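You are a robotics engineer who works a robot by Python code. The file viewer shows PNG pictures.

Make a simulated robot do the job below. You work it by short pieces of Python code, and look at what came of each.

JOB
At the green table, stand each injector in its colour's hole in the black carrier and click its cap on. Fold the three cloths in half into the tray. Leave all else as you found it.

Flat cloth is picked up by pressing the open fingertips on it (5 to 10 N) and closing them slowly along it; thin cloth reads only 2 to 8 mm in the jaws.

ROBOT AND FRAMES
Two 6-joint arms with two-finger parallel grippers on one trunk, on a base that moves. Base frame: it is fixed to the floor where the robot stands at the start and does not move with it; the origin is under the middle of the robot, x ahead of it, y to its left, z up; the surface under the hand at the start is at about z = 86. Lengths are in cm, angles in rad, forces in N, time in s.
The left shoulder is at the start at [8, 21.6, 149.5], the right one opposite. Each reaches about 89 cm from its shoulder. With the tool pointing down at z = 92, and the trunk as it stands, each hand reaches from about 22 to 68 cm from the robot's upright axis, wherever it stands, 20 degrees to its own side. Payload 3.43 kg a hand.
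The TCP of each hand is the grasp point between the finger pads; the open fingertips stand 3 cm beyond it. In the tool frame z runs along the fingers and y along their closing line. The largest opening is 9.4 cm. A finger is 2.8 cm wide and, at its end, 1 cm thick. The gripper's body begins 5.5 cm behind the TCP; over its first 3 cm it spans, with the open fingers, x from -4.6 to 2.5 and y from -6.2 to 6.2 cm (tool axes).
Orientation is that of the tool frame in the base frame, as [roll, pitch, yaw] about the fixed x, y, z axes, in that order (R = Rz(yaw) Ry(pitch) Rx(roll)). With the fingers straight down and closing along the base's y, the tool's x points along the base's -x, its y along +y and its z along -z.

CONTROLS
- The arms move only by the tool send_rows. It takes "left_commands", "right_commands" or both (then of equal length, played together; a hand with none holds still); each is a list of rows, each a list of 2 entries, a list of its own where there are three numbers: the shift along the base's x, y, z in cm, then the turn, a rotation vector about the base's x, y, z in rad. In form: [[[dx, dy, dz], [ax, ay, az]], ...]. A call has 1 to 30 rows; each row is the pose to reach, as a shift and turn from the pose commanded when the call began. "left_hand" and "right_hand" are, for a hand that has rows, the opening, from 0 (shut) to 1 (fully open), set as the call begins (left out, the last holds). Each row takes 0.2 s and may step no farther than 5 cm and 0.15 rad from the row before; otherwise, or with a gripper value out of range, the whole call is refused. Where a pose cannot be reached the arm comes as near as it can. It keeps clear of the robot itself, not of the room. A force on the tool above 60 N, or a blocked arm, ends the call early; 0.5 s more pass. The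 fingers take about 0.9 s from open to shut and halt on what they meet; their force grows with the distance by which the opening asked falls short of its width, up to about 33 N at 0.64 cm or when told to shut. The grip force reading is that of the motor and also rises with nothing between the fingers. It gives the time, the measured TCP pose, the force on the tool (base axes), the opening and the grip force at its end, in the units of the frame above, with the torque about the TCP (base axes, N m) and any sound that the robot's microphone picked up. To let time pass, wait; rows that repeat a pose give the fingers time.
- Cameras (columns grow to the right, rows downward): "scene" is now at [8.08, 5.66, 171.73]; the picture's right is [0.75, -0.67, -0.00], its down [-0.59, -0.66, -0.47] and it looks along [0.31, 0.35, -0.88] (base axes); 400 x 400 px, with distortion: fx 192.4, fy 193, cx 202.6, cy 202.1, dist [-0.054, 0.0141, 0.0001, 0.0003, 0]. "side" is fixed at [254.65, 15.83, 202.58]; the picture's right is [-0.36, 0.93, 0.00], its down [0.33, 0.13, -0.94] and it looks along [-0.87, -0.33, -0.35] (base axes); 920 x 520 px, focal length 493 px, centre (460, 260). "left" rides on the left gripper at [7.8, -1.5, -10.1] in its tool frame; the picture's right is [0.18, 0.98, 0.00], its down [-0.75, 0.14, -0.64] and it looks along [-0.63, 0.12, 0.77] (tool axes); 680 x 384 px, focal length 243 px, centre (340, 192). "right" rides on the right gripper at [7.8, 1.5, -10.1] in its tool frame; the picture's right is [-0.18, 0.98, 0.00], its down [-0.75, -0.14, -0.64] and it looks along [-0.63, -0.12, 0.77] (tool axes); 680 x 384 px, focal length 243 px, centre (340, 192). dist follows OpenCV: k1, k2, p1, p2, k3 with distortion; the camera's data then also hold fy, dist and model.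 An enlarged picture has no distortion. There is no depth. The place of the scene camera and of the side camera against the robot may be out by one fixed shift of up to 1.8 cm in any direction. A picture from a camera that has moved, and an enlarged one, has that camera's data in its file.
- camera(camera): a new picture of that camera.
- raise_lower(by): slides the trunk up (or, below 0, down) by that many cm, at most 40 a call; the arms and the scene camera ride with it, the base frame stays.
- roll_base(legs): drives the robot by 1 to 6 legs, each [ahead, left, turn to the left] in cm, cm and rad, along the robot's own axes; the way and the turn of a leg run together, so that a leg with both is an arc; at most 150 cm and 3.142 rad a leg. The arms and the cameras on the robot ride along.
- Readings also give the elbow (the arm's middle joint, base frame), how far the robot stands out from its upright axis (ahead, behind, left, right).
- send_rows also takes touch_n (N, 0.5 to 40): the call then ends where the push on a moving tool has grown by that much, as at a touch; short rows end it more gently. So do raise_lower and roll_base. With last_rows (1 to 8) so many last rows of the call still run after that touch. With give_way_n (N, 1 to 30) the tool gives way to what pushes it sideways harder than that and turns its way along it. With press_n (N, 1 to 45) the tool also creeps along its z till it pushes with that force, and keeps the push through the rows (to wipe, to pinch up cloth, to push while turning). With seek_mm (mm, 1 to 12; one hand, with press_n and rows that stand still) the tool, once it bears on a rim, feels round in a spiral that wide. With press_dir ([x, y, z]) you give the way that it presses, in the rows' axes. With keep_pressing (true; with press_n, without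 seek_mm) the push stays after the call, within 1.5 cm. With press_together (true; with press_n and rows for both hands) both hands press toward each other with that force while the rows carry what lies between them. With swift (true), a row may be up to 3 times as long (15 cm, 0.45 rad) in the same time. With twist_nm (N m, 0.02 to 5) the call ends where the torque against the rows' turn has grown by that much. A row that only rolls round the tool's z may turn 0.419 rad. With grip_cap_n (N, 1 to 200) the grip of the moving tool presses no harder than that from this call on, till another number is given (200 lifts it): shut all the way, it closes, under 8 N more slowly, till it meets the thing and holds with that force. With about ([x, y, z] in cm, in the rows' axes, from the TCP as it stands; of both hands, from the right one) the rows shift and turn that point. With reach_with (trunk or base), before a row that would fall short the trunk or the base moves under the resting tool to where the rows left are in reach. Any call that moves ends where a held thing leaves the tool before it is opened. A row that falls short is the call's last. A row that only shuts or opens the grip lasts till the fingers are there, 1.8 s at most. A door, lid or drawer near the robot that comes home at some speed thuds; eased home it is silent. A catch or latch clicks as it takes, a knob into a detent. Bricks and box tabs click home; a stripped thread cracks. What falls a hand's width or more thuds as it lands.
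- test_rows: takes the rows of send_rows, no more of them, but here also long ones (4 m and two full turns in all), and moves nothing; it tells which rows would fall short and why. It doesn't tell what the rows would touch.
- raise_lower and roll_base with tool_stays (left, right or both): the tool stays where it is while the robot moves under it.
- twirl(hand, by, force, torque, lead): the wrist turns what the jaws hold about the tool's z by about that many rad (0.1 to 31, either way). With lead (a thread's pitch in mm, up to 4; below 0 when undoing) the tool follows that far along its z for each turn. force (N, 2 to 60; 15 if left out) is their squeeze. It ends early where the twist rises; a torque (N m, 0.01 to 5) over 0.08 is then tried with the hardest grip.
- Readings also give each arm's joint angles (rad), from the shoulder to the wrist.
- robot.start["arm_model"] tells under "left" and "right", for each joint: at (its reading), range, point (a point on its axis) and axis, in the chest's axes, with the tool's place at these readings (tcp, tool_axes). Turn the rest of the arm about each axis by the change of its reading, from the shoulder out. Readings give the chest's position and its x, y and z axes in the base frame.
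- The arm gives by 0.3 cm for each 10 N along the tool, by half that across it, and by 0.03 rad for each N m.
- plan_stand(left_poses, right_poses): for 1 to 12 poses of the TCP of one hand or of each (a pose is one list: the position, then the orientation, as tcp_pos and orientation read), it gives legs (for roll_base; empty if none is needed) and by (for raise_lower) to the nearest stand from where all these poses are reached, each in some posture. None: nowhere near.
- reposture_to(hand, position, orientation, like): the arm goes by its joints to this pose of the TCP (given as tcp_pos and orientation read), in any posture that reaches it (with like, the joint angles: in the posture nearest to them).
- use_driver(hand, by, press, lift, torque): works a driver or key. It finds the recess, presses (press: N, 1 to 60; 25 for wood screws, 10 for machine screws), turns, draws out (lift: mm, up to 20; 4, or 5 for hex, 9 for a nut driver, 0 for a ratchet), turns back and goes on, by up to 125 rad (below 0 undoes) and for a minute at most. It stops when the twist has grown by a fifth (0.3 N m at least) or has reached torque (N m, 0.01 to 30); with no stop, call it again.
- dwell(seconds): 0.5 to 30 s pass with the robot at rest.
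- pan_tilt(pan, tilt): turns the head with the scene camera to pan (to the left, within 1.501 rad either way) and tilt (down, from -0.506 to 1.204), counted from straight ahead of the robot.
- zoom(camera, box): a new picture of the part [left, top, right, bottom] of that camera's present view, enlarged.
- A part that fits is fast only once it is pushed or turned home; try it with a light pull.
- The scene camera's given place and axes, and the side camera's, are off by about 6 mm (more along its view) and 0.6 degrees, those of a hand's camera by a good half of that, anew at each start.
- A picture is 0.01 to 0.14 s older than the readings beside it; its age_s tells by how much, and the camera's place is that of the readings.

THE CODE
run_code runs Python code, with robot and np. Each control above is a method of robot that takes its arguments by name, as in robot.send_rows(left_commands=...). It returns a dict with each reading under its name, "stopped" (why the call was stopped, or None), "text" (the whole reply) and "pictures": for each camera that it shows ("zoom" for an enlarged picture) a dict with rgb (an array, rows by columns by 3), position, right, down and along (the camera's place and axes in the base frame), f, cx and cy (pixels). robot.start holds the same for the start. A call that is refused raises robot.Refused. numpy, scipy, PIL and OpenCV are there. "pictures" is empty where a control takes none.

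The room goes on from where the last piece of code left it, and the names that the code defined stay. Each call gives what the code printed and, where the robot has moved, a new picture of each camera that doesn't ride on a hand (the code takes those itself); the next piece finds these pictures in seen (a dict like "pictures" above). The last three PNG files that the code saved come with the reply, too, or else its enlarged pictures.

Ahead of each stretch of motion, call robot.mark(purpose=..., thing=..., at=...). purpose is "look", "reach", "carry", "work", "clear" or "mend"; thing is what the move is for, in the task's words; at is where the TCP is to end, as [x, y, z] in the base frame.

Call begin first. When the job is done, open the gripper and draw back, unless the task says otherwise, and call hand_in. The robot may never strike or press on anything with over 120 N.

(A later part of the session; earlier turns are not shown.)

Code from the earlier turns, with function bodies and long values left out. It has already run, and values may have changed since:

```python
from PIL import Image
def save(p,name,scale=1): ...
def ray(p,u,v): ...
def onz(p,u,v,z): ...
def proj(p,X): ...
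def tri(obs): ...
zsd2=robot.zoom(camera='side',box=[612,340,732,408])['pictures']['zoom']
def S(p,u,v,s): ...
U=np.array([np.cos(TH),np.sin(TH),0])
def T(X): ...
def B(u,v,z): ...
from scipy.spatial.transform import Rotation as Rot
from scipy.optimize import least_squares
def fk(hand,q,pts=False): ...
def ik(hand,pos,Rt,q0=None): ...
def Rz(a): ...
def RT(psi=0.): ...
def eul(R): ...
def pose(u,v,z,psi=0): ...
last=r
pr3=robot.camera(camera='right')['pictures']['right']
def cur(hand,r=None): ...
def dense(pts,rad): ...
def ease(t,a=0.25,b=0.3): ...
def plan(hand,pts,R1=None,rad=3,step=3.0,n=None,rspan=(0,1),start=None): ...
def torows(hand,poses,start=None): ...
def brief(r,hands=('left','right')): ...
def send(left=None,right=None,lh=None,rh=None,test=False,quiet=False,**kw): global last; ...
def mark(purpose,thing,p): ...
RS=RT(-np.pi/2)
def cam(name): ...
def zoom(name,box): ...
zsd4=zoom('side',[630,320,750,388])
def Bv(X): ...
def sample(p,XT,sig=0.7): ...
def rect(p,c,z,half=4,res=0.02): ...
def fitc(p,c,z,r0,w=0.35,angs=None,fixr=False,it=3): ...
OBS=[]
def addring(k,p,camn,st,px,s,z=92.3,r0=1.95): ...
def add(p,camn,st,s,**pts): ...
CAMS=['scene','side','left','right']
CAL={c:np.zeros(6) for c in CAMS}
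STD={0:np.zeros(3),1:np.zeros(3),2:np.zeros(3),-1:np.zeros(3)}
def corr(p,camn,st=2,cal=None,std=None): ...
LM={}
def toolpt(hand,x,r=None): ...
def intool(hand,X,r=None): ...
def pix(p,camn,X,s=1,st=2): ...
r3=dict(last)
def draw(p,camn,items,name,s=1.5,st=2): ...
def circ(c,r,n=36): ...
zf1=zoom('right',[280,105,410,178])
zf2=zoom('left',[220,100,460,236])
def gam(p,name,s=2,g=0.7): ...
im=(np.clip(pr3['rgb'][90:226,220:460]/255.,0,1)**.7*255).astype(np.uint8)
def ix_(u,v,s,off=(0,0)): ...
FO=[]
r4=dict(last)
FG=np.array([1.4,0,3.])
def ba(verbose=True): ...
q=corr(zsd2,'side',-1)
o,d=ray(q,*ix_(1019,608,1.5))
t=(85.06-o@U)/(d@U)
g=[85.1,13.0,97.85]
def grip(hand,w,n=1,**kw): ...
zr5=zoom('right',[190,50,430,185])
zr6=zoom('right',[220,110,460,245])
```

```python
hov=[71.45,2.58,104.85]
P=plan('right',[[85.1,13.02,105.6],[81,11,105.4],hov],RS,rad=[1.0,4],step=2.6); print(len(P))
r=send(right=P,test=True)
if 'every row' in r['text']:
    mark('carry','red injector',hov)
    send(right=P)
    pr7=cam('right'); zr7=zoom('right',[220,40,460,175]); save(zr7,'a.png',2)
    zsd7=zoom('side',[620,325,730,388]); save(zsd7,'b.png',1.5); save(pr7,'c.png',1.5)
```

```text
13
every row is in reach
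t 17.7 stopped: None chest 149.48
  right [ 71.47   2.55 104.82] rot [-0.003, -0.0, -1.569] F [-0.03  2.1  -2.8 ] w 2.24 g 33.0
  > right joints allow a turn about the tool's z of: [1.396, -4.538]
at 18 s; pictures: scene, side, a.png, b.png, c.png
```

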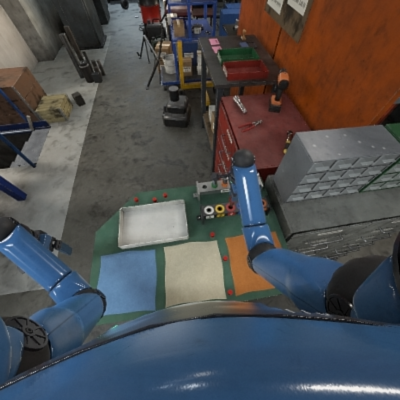

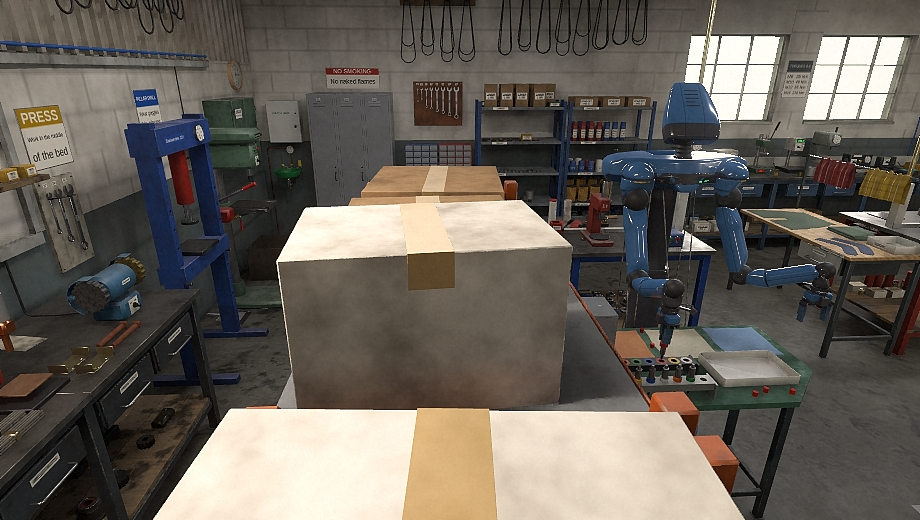

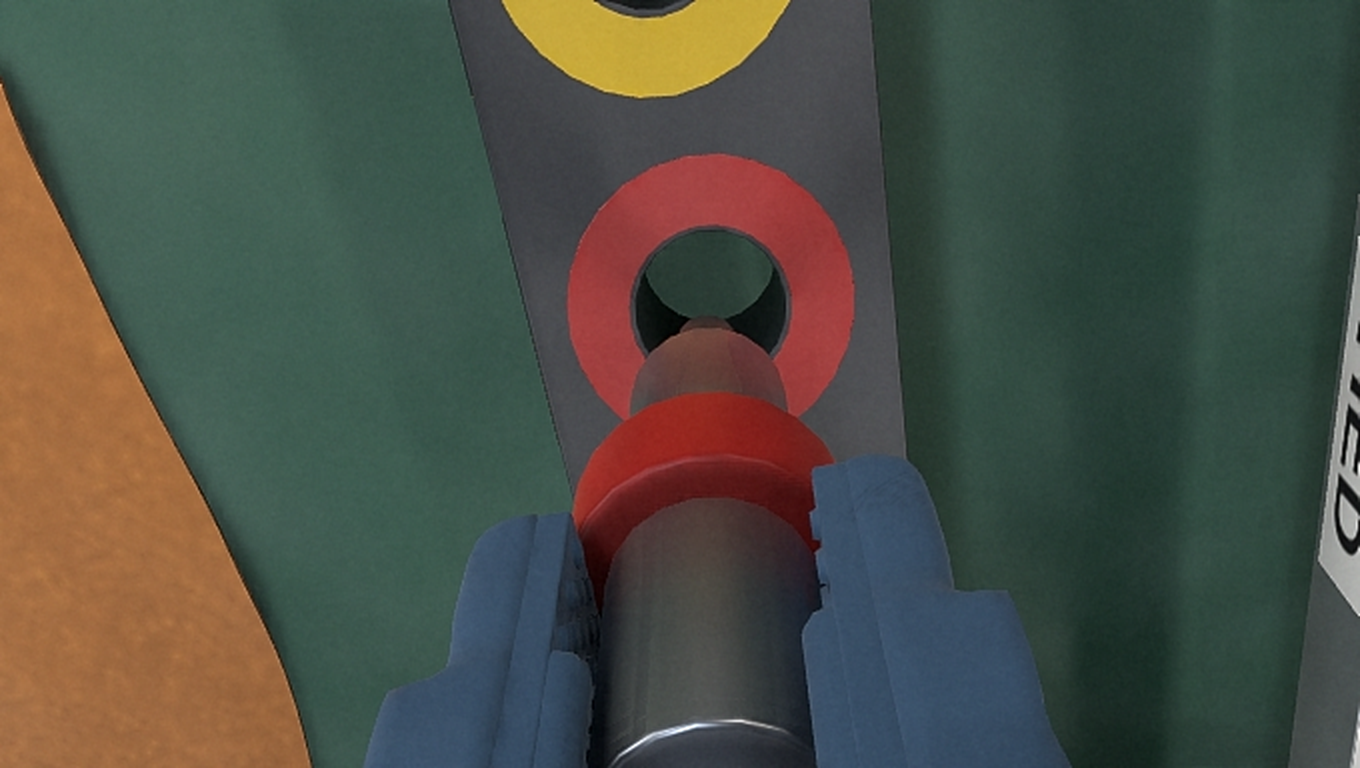

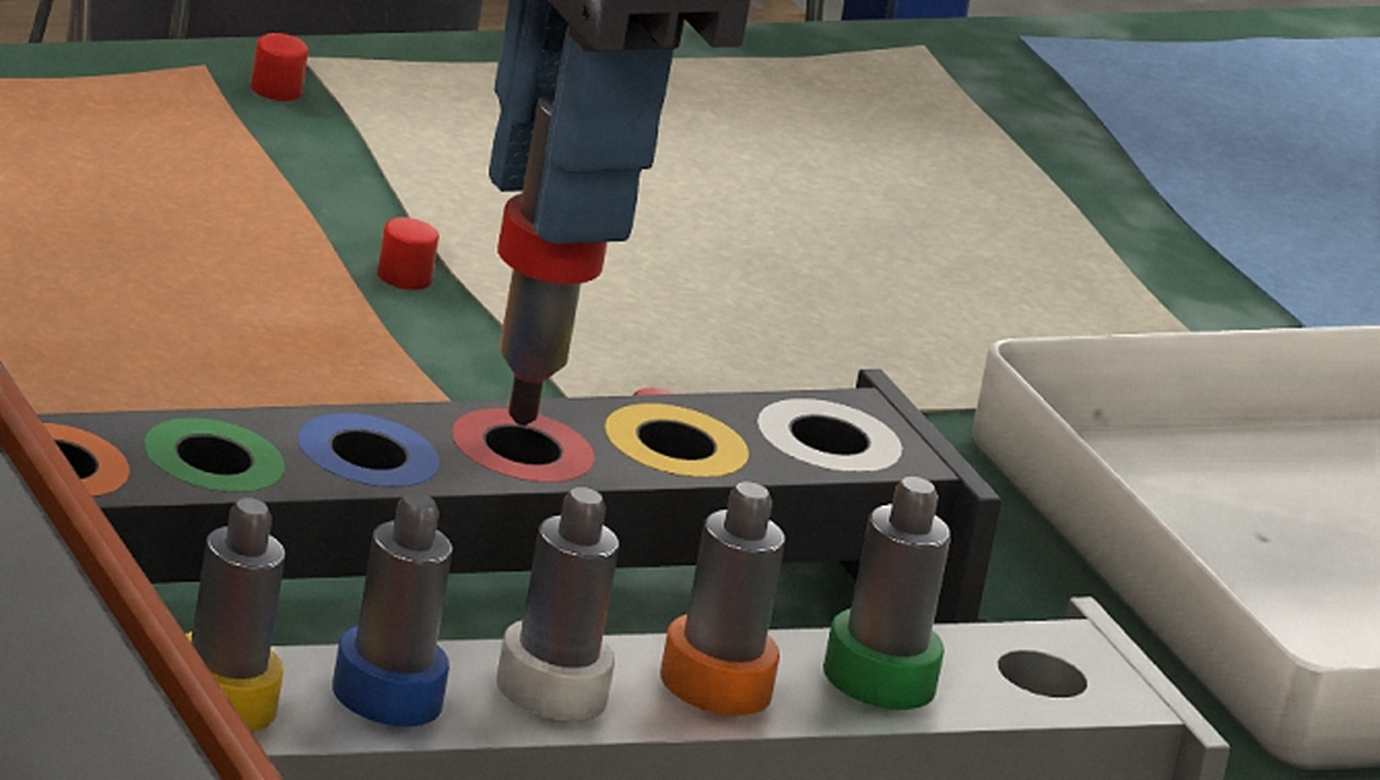

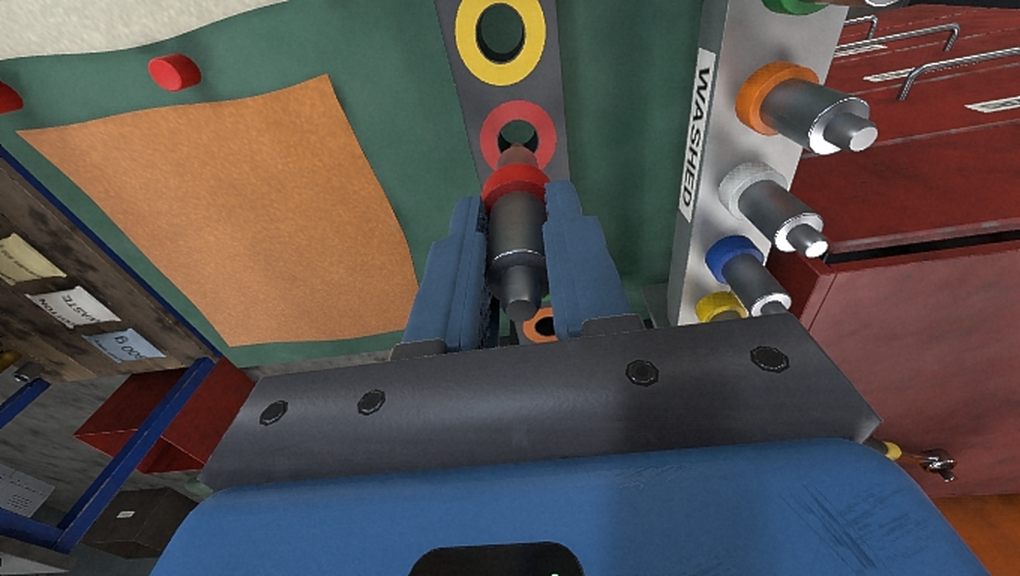

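```python
def ringobs(k,p,camn='right',add=True):
    q=corr(p,camn); L=LM['h_'+k]; c,r,g=fitc(q,L,L[2],2.22,0.3)
    if add and g>0.4: OBS.append(('h_'+k,p,camn,2,proj(q,B(c[0],c[1],L[2]))))
    print('ring',k,c,round(r,3),round(g,2)); return c
c=ringobs('red',zr7); ringobs('yellow',pr7)
add(pr7,'right',2,1.5,t_orange=(863,138),t_white=(818,248),o_fl=(328,73),o_nl=(16,131),o_nr=(229,346),capB=(166,74))
# nozzle tip as seen by both
o,d=ray(corr(zsd7,'side'),*ix_(523,422,1.5)); t=(71.45-o@U)/(d@U); print('tip side',T(o+t*d))
e=[71.46,2.57,97.75]
mark('carry','red injector',e)
send(right=plan('right',[e],RS,step=1.5),touch_n=12)
zsd8=zoom('side',[620,325,730,388]); save(zsd8,'b.png',1.5)
zr8=zoom('right',[220,40,460,175]); save(zr8,'a.png',1.5)
```

```text
ring red [71.48  2.71] 2.218 0.86
ring yellow [71.51  7.97] 2.222 0.98
tip side [71.45  2.45 93.82]
t 21.1 stopped: None chest 149.48
  right [71.48  2.59 97.81] rot [-0.002, -0.001, -1.569] F [ 1.17  0.89 -2.4 ] w 2.24 g 32.7
  > right joints allow a turn about the tool's z of: [1.396, -4.538]
at 21 s; pictures: scene, side, b.png, a.png
```

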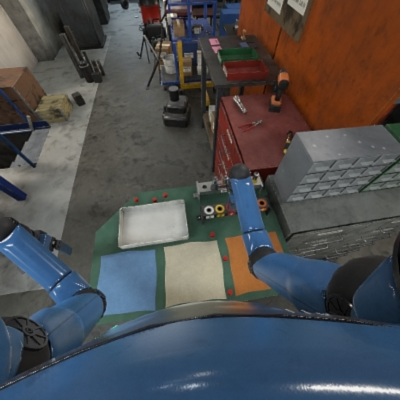

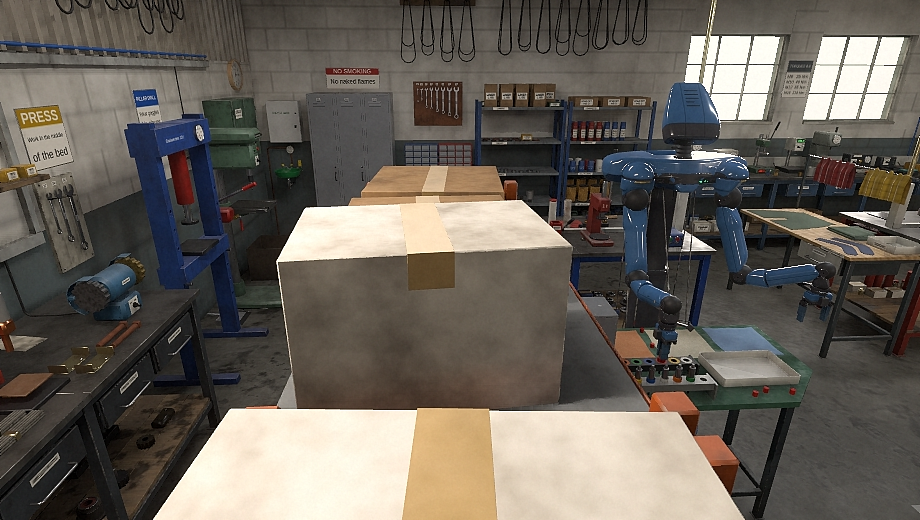

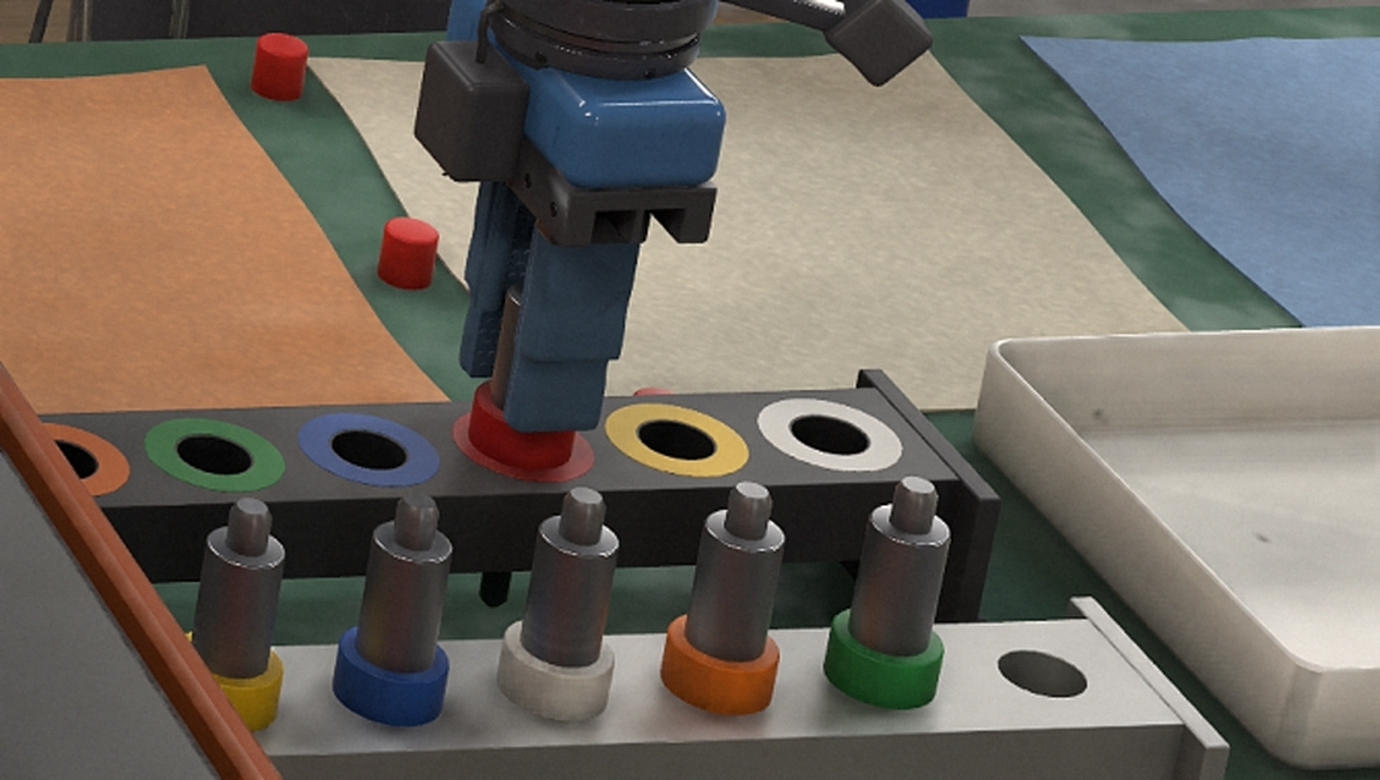

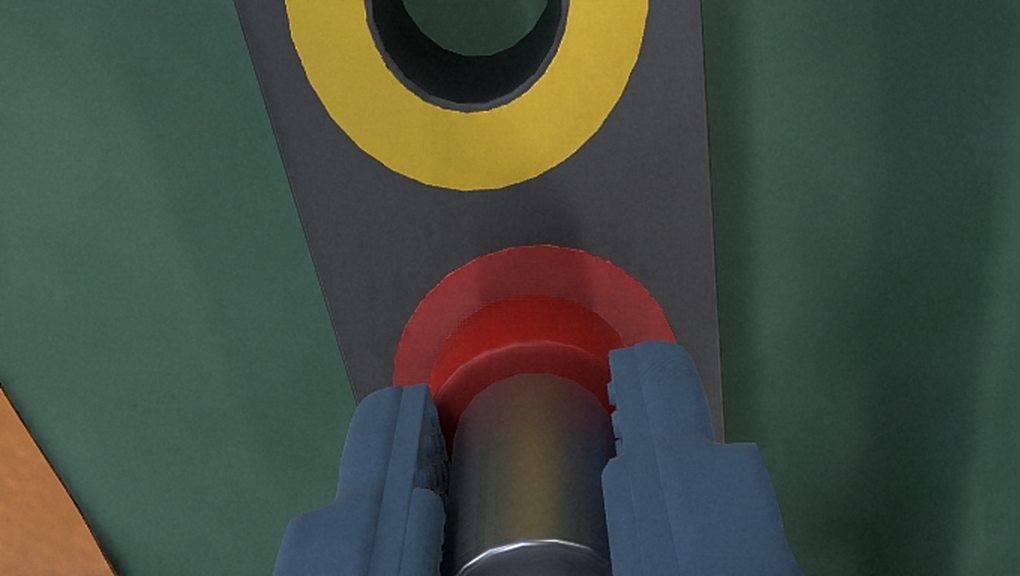

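```python
ba()
mark('clear','red injector',[71.47,2.59,103.9])
grip('right',4.0)
g=[85.05,2.58,97.85]
mark('reach','orange injector',g)
send(right=plan('right',[[71.47,2.59,104.4],[85.05,2.58,104.4],g],RS,rad=1.8,step=2.8))
zr=zoom('right',[220,80,460,215]); save(zr,'a.png',1.5)
zsd=zoom('side',[620,325,730,388]); save(zsd,'b.png',1.2)
```

```text
scene [-0.5  -0.95 -1.65] [0.35 0.39 0.13]
side [-0.24 -0.21 -1.75] [-0.07  0.2  -0.01]
left [-0.49  0.07  0.39] [-0.11  0.36  0.18]
right [-0.22  0.35  0.44] [-0.06 -0.42 -0.04]
[ 0.01 -0.31 -0.07] [ 0.12 -0.22 -0.06] rms cm 0.0844598128447141 finger [1.39 0.14 3.  ] [0.04 0.06 0.06 0.05 0.06 0.07 0.01 0.01 0.01 0.02 0.03 0.06]
be_fl [59.16 36.39 86.  ]; be_fr [58.6  11.34 86.07]; be_nl [33.78 37.37 86.04]; be_nr [33.17 12.39 86.04]; bl_fl [59.35 65.46 86.11]; bl_fr [58.73 40.46 86.06]; bl_nl [34.13 66.29 86.11]; bl_nr [33.34 41.45 86.04]; boltb [71.42 18.13 86.55]; boltg [85.12 18.06 86.38]; capA [35.37 10.28 87.83]; capB [49.43  9.35 87.81]; capC [61.35 13.09 87.81]; capD [87.05 33.84 87.83]; capE [84.96 39.48 87.83]; capF [86.63 49.21 87.82]; h_blue [71.43 -2.64 92.95]; h_green [71.41 -7.88 92.95]; h_orange [ 71.38 -13.14  92.95]; h_red [71.48  2.59 92.95]; h_white [71.47 13.08 92.95]; h_yellow [71.47  7.85 92.95]; o_fl [59.04  7.26 86.06]; o_fr [ 58.47 -17.87  86.01]; o_nl [33.57  8.12 86.02]; o_nr [ 33.   -16.93  86.03]; speck [68.66 30.89 86.33]; t_blue [84.99 -7.87 99.88]; t_green [85.06  7.76 99.88]; t_orange [85.08  2.58 99.89]; t_red [85.09 12.98 99.89]; t_white [85.06 -2.64 99.89]; t_yellow [ 84.95 -13.09  99.88]
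  big speck right 1 [ 0.25 -0.2 ]
  big o_fr left 0 [-0.62  0.06]
  big boltb left 0 [0.2  0.18]
  big bl_nl left 1 [ 0.29 -0.01]
  big bl_fl left 1 [ 0.23 -0.09]
  big o_nl scene 0 [-0.21 -0.02]
  big bl_nl scene 1 [0.28 0.1 ]
  big bl_fl scene 1 [0.2  0.16]
  big capE scene 1 [0.07 0.24]
t 21.6 stopped: None chest 149.49
  right [71.5   2.58 97.79] rot [0.007, 0.004, -1.569] F [-0.22  0.98  0.5 ] w 3.96 g 0.1
  > right joints allow a turn about the tool's z of: [1.396, -4.538]
t 24.6 stopped: None chest 149.48
  right [85.06  2.62 97.87] rot [-0.001, -0.002, -1.569] F [1.59 0.6  1.9 ] w 3.96 g 0.1
  > right joints allow a turn about the tool's z of: [1.396, -4.538]
at 25 s; pictures: scene, side, a.png, b.png
```

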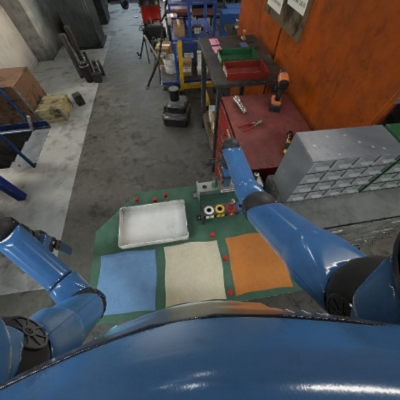

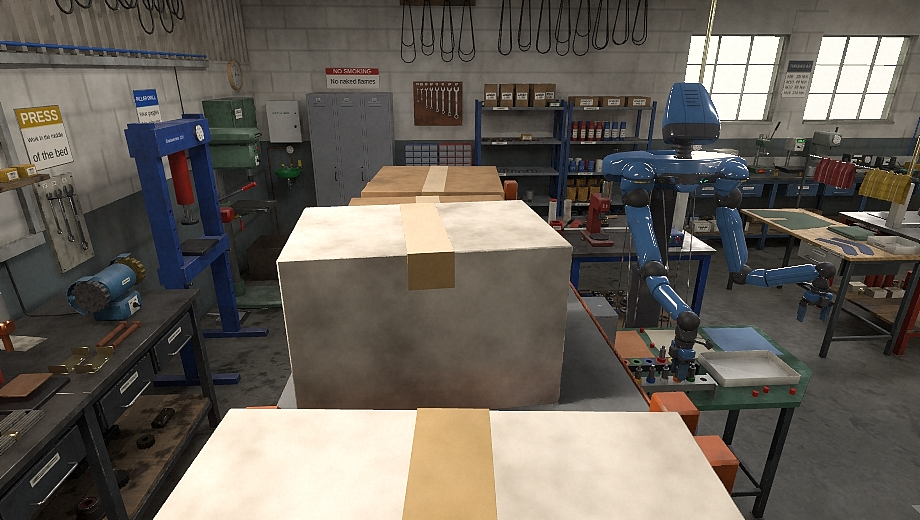

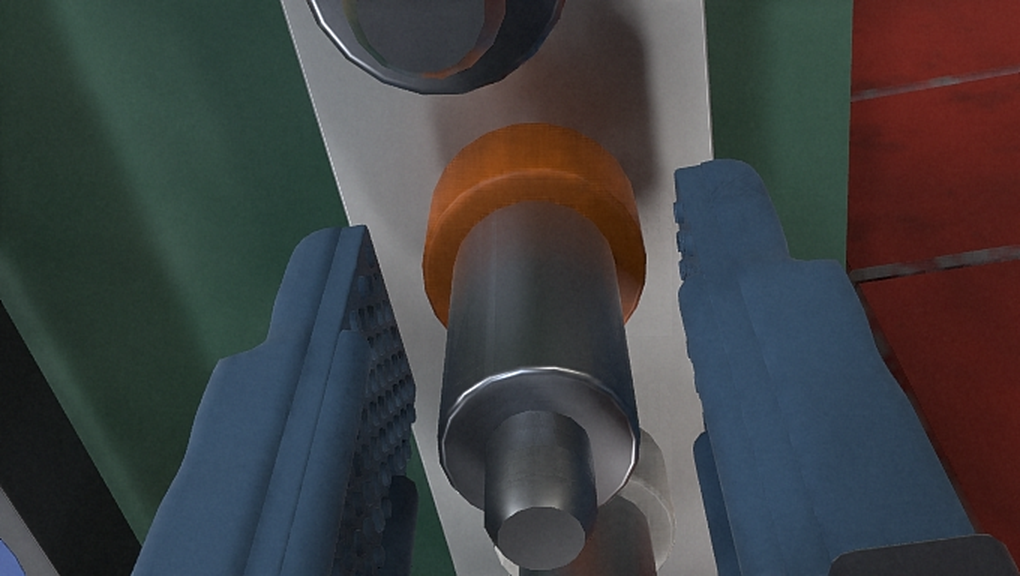

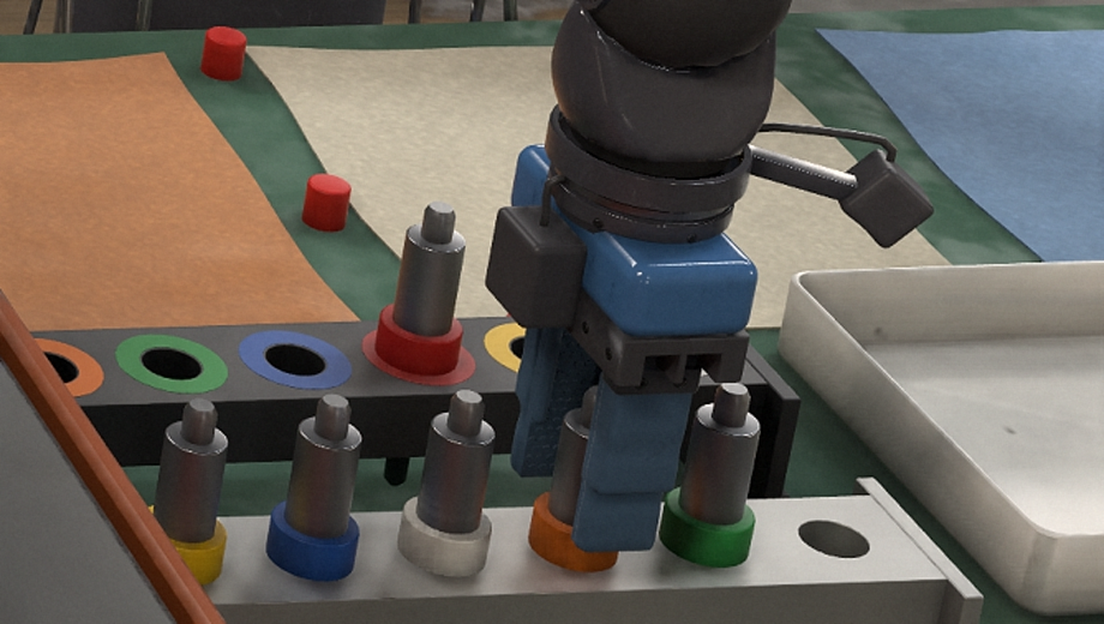

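```python
HOLE=dict(white=(71.47,13.08),yellow=(71.47,7.84),red=(71.46,2.59),blue=(71.43,-2.65),green=(71.41,-7.89),orange=(71.38,-13.14))
RACK=dict(red=(85.1,13.0),green=(85.08,7.78),orange=(85.06,2.58),white=(85.04,-2.64),blue=(85.0,-7.87),yellow=(84.97,-13.1))
def move_inj(k):
    mark('reach',k+' injector',cur('right')[0])
    r=grip('right',0)
    assert 2.1<r['right_grip_width']<2.35
    p=cur('right')[0]; h=HOLE[k]; dv=h[1]-p[1]
    hov=[h[0],h[1],104.7]
    P=plan('right',[[p[0],p[1],105.6],[79.8,p[1]+0.12*dv,105.4],[76.5,h[1]-0.1*dv,105.0],hov],RS,rad=[1.0,3.5,3.5],step=3.0)
    t=robot.test_rows(right_commands=torows('right',P)); assert 'every row' in t['text'],t['text']
    mark('carry',k+' injector',[h[0],h[1],97.7])
    r=send(right=P); assert r['stopped'] is None
    z=zoom('right',[220,40,460,175]); c=ringobs(k,z); p=cur('right')[0]
    print('ring - tcp',c-p[:2]); assert np.linalg.norm(c-p[:2]-[0,0.1])<0.3
    r=send(right=plan('right',[[h[0],h[1],97.65]],RS,step=1.5),touch_n=12)
    assert cur('right')[0][2]<97.95
    return z
def next_inj(k,k2):
    p=cur('right')[0]; g=RACK[k2]
    mark('clear',k+' injector',[p[0],p[1],104.4]); grip('right',4.0)
    mark('reach',k2+' injector',[g[0],g[1],97.85])
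    r=send(right=plan('right',[[p[0],p[1],104.4],[g[0],g[1],104.4],[g[0],g[1],97.85]],RS,rad=1.8,step=2.8)); assert r['stopped'] is None
z=move_inj('orange'); save(z,'a.png',1.2)
next_inj('orange','yellow')
zr=zoom('right',[220,80,460,215]); save(zr,'b.png',1.2)
zs=zoom('scene',[190,150,290,250]); save(zs,'c.png',2)
```

```text
t 25.4 stopped: None chest 149.48
  right [84.99  2.55 97.85] rot [-0.0, -0.003, -1.579] F [0.16 0.59 1.3 ] w 2.24 g 33.1
  > right joints allow a turn about the tool's z of: [1.396, -4.538]
t 28.5 stopped: None chest 149.48
  right [ 71.37 -13.1  104.66] rot [-0.001, 0.001, -1.563] F [ 1.27  0.85 -2.3 ] w 2.24 g 33.1
  > right joints allow a turn about the tool's z of: [1.745, -4.189]
ring orange [ 71.43 -12.94] 2.214 0.87
ring - tcp [0.06 0.16]
t 31.6 stopped: None chest 149.49
  right [ 71.43 -13.12  97.85] rot [-0.001, 0.001, -1.572] F [-0.21  1.96  2.1 ] w 2.24 g 33.1
  > right joints allow a turn about the tool's z of: [1.745, -4.189]
t 33.1 stopped: None chest 149.49
  right [ 71.41 -13.1   97.86] rot [-0.001, 0.001, -1.572] F [-0.37  1.37  0.  ] w 3.96 g 0.0
  > right joints allow a turn about the tool's z of: [1.745, -4.189]
t 36.2 stopped: None chest 149.48
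  right [ 84.94 -13.14  97.66] rot [-0.003, 0.003, -1.572] F [1.09 1.92 0.6 ] w 3.96 g 0.1
  > right joints allow a turn about the tool's z of: [1.571, -4.189]
at 36 s; pictures: scene, side, a.png, b.png, c.png
```

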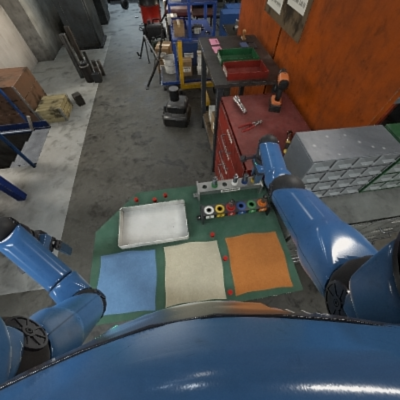

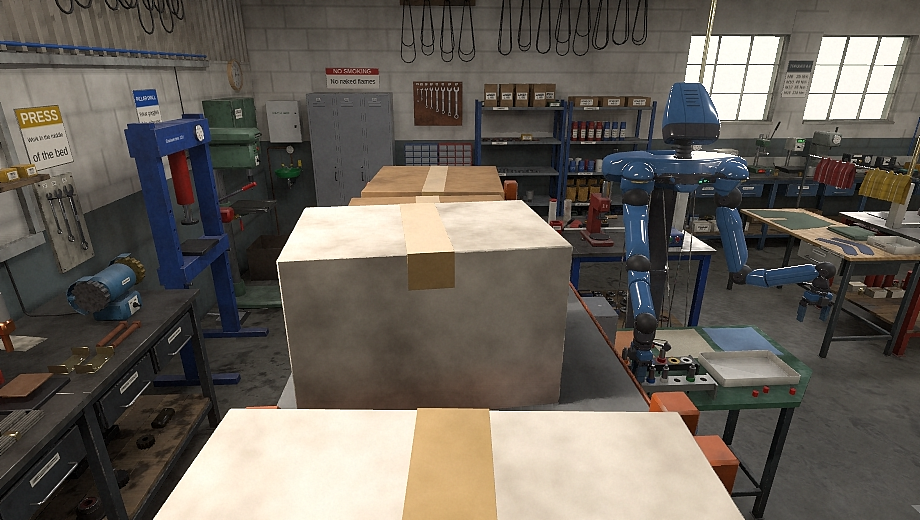

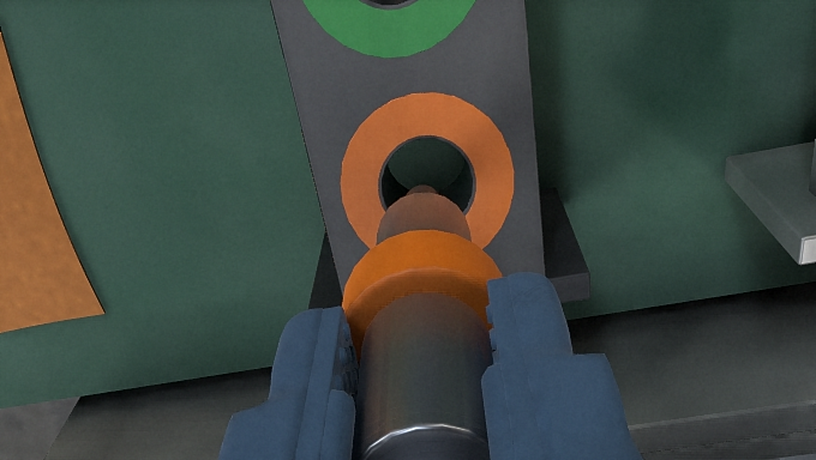

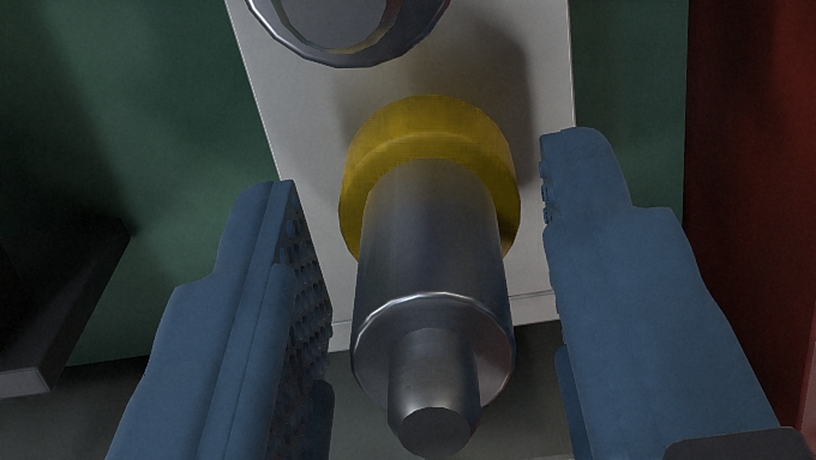

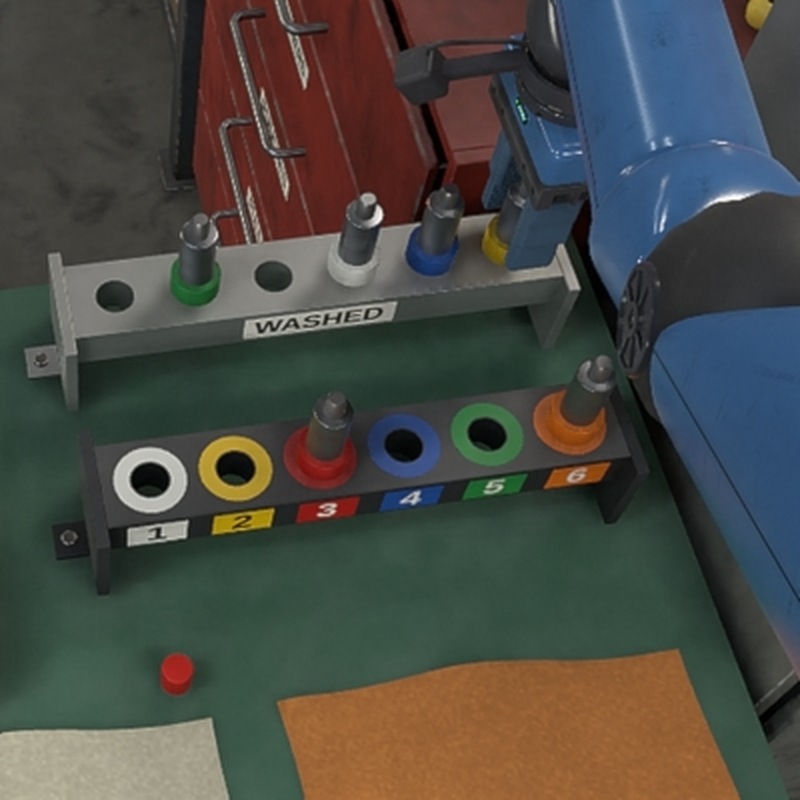

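```python
CMD={'left':cur('left'),'right':cur('right')}
def torows(hand,poses,start=None):
    p0,R0=CMD[hand] if start is None else start
    return [[[float(x) for x in B(*(p-p0))],[float(x) for x in Rot.from_matrix(R@R0.T).as_rotvec()]] for p,R in poses]
_plan=plan
def plan(hand,pts,R1=None,start=None,**kw): return _plan(hand,pts,R1,start=CMD[hand] if start is None else start,**kw)
_send=send
def send(left=None,right=None,test=False,**kw):
    r=_send(left=left,right=right,test=test,**kw)
    if not test:
        for h,P in (('left',left),('right',right)):
            if P is None: continue
            m=cur(h)
            if r['stopped'] is None and 'press_n' not in kw and np.linalg.norm(m[0]-P[-1][0])<0.6: CMD[h]=(np.array(P[-1][0]),P[-1][1])
            else: CMD[h]=m
    return r
def grip(hand,w,n=1,**kw): return send(**{hand:[CMD[hand]]*n,hand[0]+'h':w},**kw)
def move_inj(k):
    mark('reach',k+' injector',cur('right')[0])
    r=grip('right',0)
    assert 2.1<r['right_grip_width']<2.35
    p=CMD['right'][0]; zg=p[2]; h=HOLE[k]; dv=h[1]-p[1]
    hov=[h[0],h[1],zg+6.85]
    P=plan('right',[[p[0],p[1],zg+7.7],[79.8,p[1]+0.12*dv,zg+7.5],[76.5,h[1]-0.1*dv,zg+7.15],hov],RS,rad=[1.0,3.5,3.5],step=3.0)
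    t=robot.test_rows(right_commands=torows('right',P)); assert 'every row' in t['text'],t['text']
    mark('carry',k+' injector',[h[0],h[1],zg])
    r=send(right=P); assert r['stopped'] is None
    z=zoom('right',[220,40,460,175]); c=ringobs(k,z); p=cur('right')[0]
    print('ring - tcp',c-p[:2]); assert np.linalg.norm(c-p[:2]-[0,0.1])<0.3
    r=send(right=plan('right',[[h[0],h[1],zg-0.1]],RS,step=1.5),touch_n=12)
    assert cur('right')[0][2]<zg+0.15
    return z
z=move_inj('yellow'); save(z,'a.png',1.0)
next_inj('yellow','green')
z=move_inj('green'); save(z,'b.png',1.0)
next_inj('green','blue')
zsd=zoom('side',[620,325,730,388]); save(zsd,'c.png',1.2)
```

```text
t 36.9 stopped: None chest 149.48
  right [ 84.97 -13.15  97.69] rot [-0.001, 0.001, -1.572] F [1.7  1.09 0.9 ] w 2.24 g 33.4
  > right joints allow a turn about the tool's z of: [1.571, -4.189]
t 40.5 stopped: None chest 149.48
  right [ 71.51   7.86 104.5 ] rot [-0.001, -0.002, -1.572] F [ 0.17 -1.07 -1.5 ] w 2.24 g 33.0
  > right joints allow a turn about the tool's z of: [1.222, -4.712]
ring yellow [71.52  7.86] 2.212 0.87
ring - tcp [0.01 0.01]
t 43.5 stopped: None chest 149.49
  right [71.52  7.83 97.68] rot [-0.003, -0.0, -1.572] F [ 1.41 -0.53 -0.2 ] w 2.24 g 32.6
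  > right joints allow a turn about the tool's z of: [1.222, -4.712]
t 44.7 stopped: None chest 149.48
  right [71.53  7.85 97.55] rot [0.001, -0.004, -1.572] F [1.51 0.41 0.5 ] w 3.96 g 0.1
  > right joints allow a turn about the tool's z of: [1.222, -4.712]
t 47.7 stopped: None chest 149.48
  right [85.1   7.77 97.82] rot [0.001, -0.004, -1.572] F [-0.12 -0.27  1.  ] w 3.96 g 0.0
  > right joints allow a turn about the tool's z of: [1.222, -4.538]
t 48.5 stopped: None chest 149.49
  right [85.11  7.79 97.87] rot [0.001, -0.004, -1.572] F [-0.07 -0.63  3.  ] w 2.24 g 33.1
  > right joints allow a turn about the tool's z of: [1.222, -4.538]
t 51.6 stopped: None chest 149.48
  right [ 71.44  -7.93 104.73] rot [0.001, -0.004, -1.572] F [ 1.27 -0.35 -2.6 ] w 2.24 g 33.0
  > right joints allow a turn about the tool's z of: [1.571, -4.363]
ring green [71.45 -7.73] 2.214 0.82
ring - tcp [0.01 0.2 ]
t 54.9 stopped: None chest 149.49
  right [71.42 -7.86 97.87] rot [0.001, -0.004, -1.572] F [-0.33  0.48  2.2 ] w 2.24 g 33.4
  > right joints allow a turn about the tool's z of: [1.571, -4.363]
t 55.7 stopped: None chest 149.48
  right [71.48 -7.86 97.72] rot [-0.0, -0.003, -1.572] F [0.73 0.88 0.9 ] w 3.96 g 0.1
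  > right joints allow a turn about the tool's z of: [1.571, -4.363]
t 58.8 stopped: None chest 149.49
  right [85.03 -7.84 97.91] rot [-0.0, -0.003, -1.572] F [-0.16  0.62 -0.3 ] w 3.96 g 0.0
  > right joints allow a turn about the tool's z of: [1.571, -4.363]
at 59 s; pictures: scene, side, a.png, b.png, c.png
```

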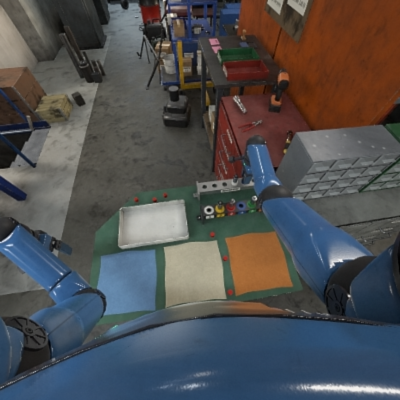

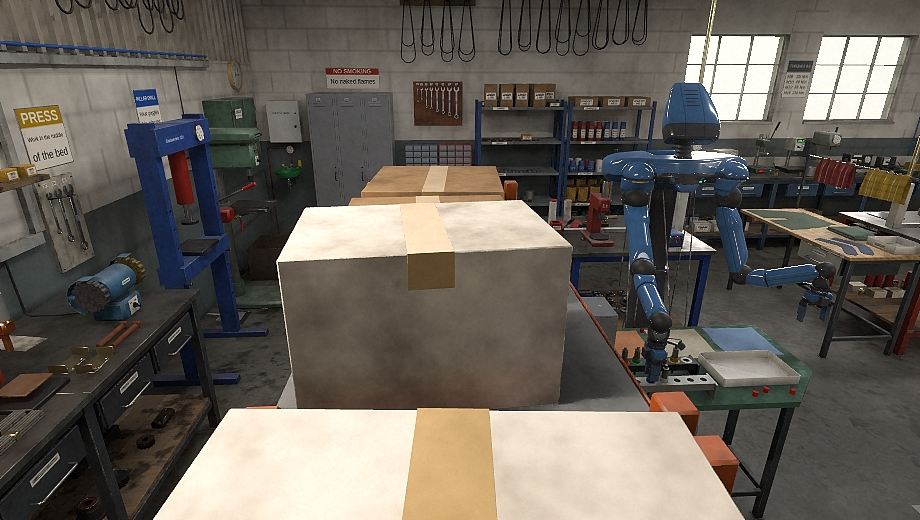

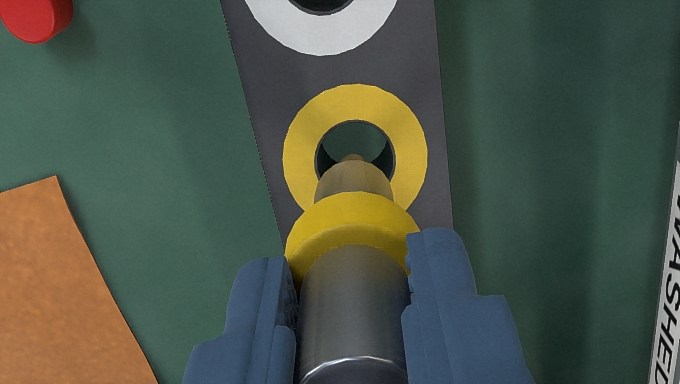

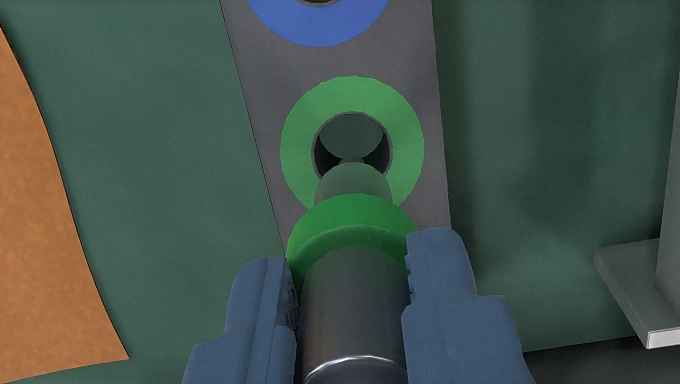

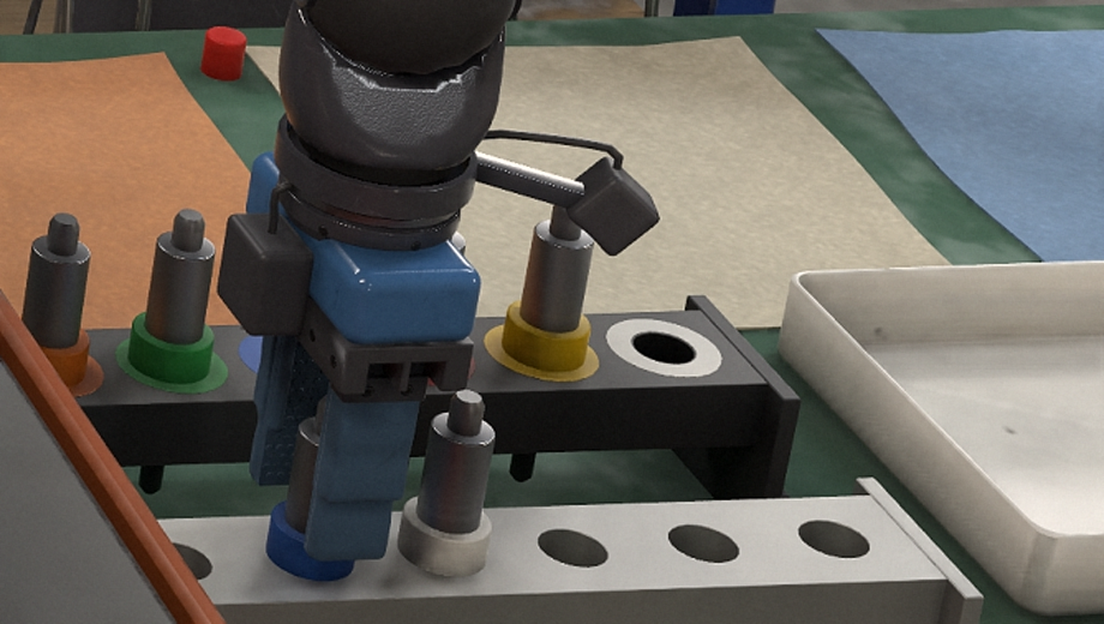

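```python
z=move_inj('blue')
next_inj('blue','white')
z=move_inj('white')
p=CMD['right'][0]
mark('clear','white injector',[p[0],p[1],104.3]); grip('right',4.0)
hv=[61.35,13.1,93.0]
mark('reach','cap',hv)
r=send(right=plan('right',[[p[0],p[1],104.3],[64.0,13.1,104.0],[61.35,13.1,99],hv],RS,rad=[1.8,3,2],step=3.0))
pr9=cam('right'); save(pr9,'a.png',1.5)
zr9=zoom('right',[270,70,420,155]); save(zr9,'b.png',1.5)
zsd9=zoom('side',[620,325,730,388]); save(zsd9,'c.png',1.5)
```

```text
t 59.7 stopped: None chest 149.48
  right [85.05 -7.83 97.87] rot [-0.0, -0.003, -1.572] F [-0.69  0.42  0.8 ] w 2.24 g 33.1
  > right joints allow a turn about the tool's z of: [1.571, -4.363]
t 62.1 stopped: None chest 149.48
  right [ 71.48  -2.62 104.68] rot [-0.0, -0.003, -1.572] F [ 1.53  2.16 -1.5 ] w 2.24 g 32.5
  > right joints allow a turn about the tool's z of: [1.396, -4.363]
ring blue [71.48 -2.53] 2.209 0.84
ring - tcp [-0.    0.09]
t 65.4 stopped: None chest 149.49
  right [71.47 -2.65 97.87] rot [0.001, -0.004, -1.572] F [0.2  1.89 0.6 ] w 2.24 g 32.9
  > right joints allow a turn about the tool's z of: [1.396, -4.363]
t 66.3 stopped: None chest 149.48
  right [71.44 -2.64 97.78] rot [0.001, -0.004, -1.572] F [0.88 1.69 1.4 ] w 3.96 g 0.0
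  > right joints allow a turn about the tool's z of: [1.396, -4.363]
t 69.3 stopped: None chest 149.49
  right [85.1  -2.62 97.89] rot [0.001, -0.004, -1.572] F [-0.4   1.06  1.4 ] w 3.96 g 0.1
  > right joints allow a turn about the tool's z of: [1.396, -4.363]
t 70.0 stopped: None chest 149.48
  right [85.04 -2.6  97.83] rot [-0.0, -0.003, -1.572] F [-1.33  0.93  2.3 ] w 2.24 g 33.1
  > right joints allow a turn about the tool's z of: [1.396, -4.363]
t 73.1 stopped: None chest 149.48
  right [ 71.5   13.09 104.69] rot [0.001, -0.004, -1.572] F [ 1.29  1.39 -1.8 ] w 2.24 g 33.5
  > right joints allow a turn about the tool's z of: [1.047, -4.712]
ring white [71.55 13.08] 2.216 0.86
ring - tcp [ 0.05 -0.01]
t 76.3 stopped: None chest 149.49
  right [71.49 13.12 97.83] rot [0.001, -0.004, -1.572] F [ 1.5   1.85 -1.  ] w 2.24 g 33.1
  > right joints allow a turn about the tool's z of: [1.047, -4.712]
t 76.8 stopped: None chest 149.49
  right [71.52 13.13 97.8 ] rot [-0.0, -0.003, -1.572] F [0.96 1.87 1.9 ] w 3.96 g 0.0
  > right joints allow a turn about the tool's z of: [1.047, -4.712]
t 79.3 stopped: None chest 149.49
  right [61.41 13.11 93.03] rot [-0.0, -0.003, -1.572] F [0.61 1.59 2.2 ] w 3.96 g 0.1
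  > right joints allow a turn about the tool's z of: [1.047, -4.887]
at 79 s; pictures: scene, side, a.png, b.png, c.png
```

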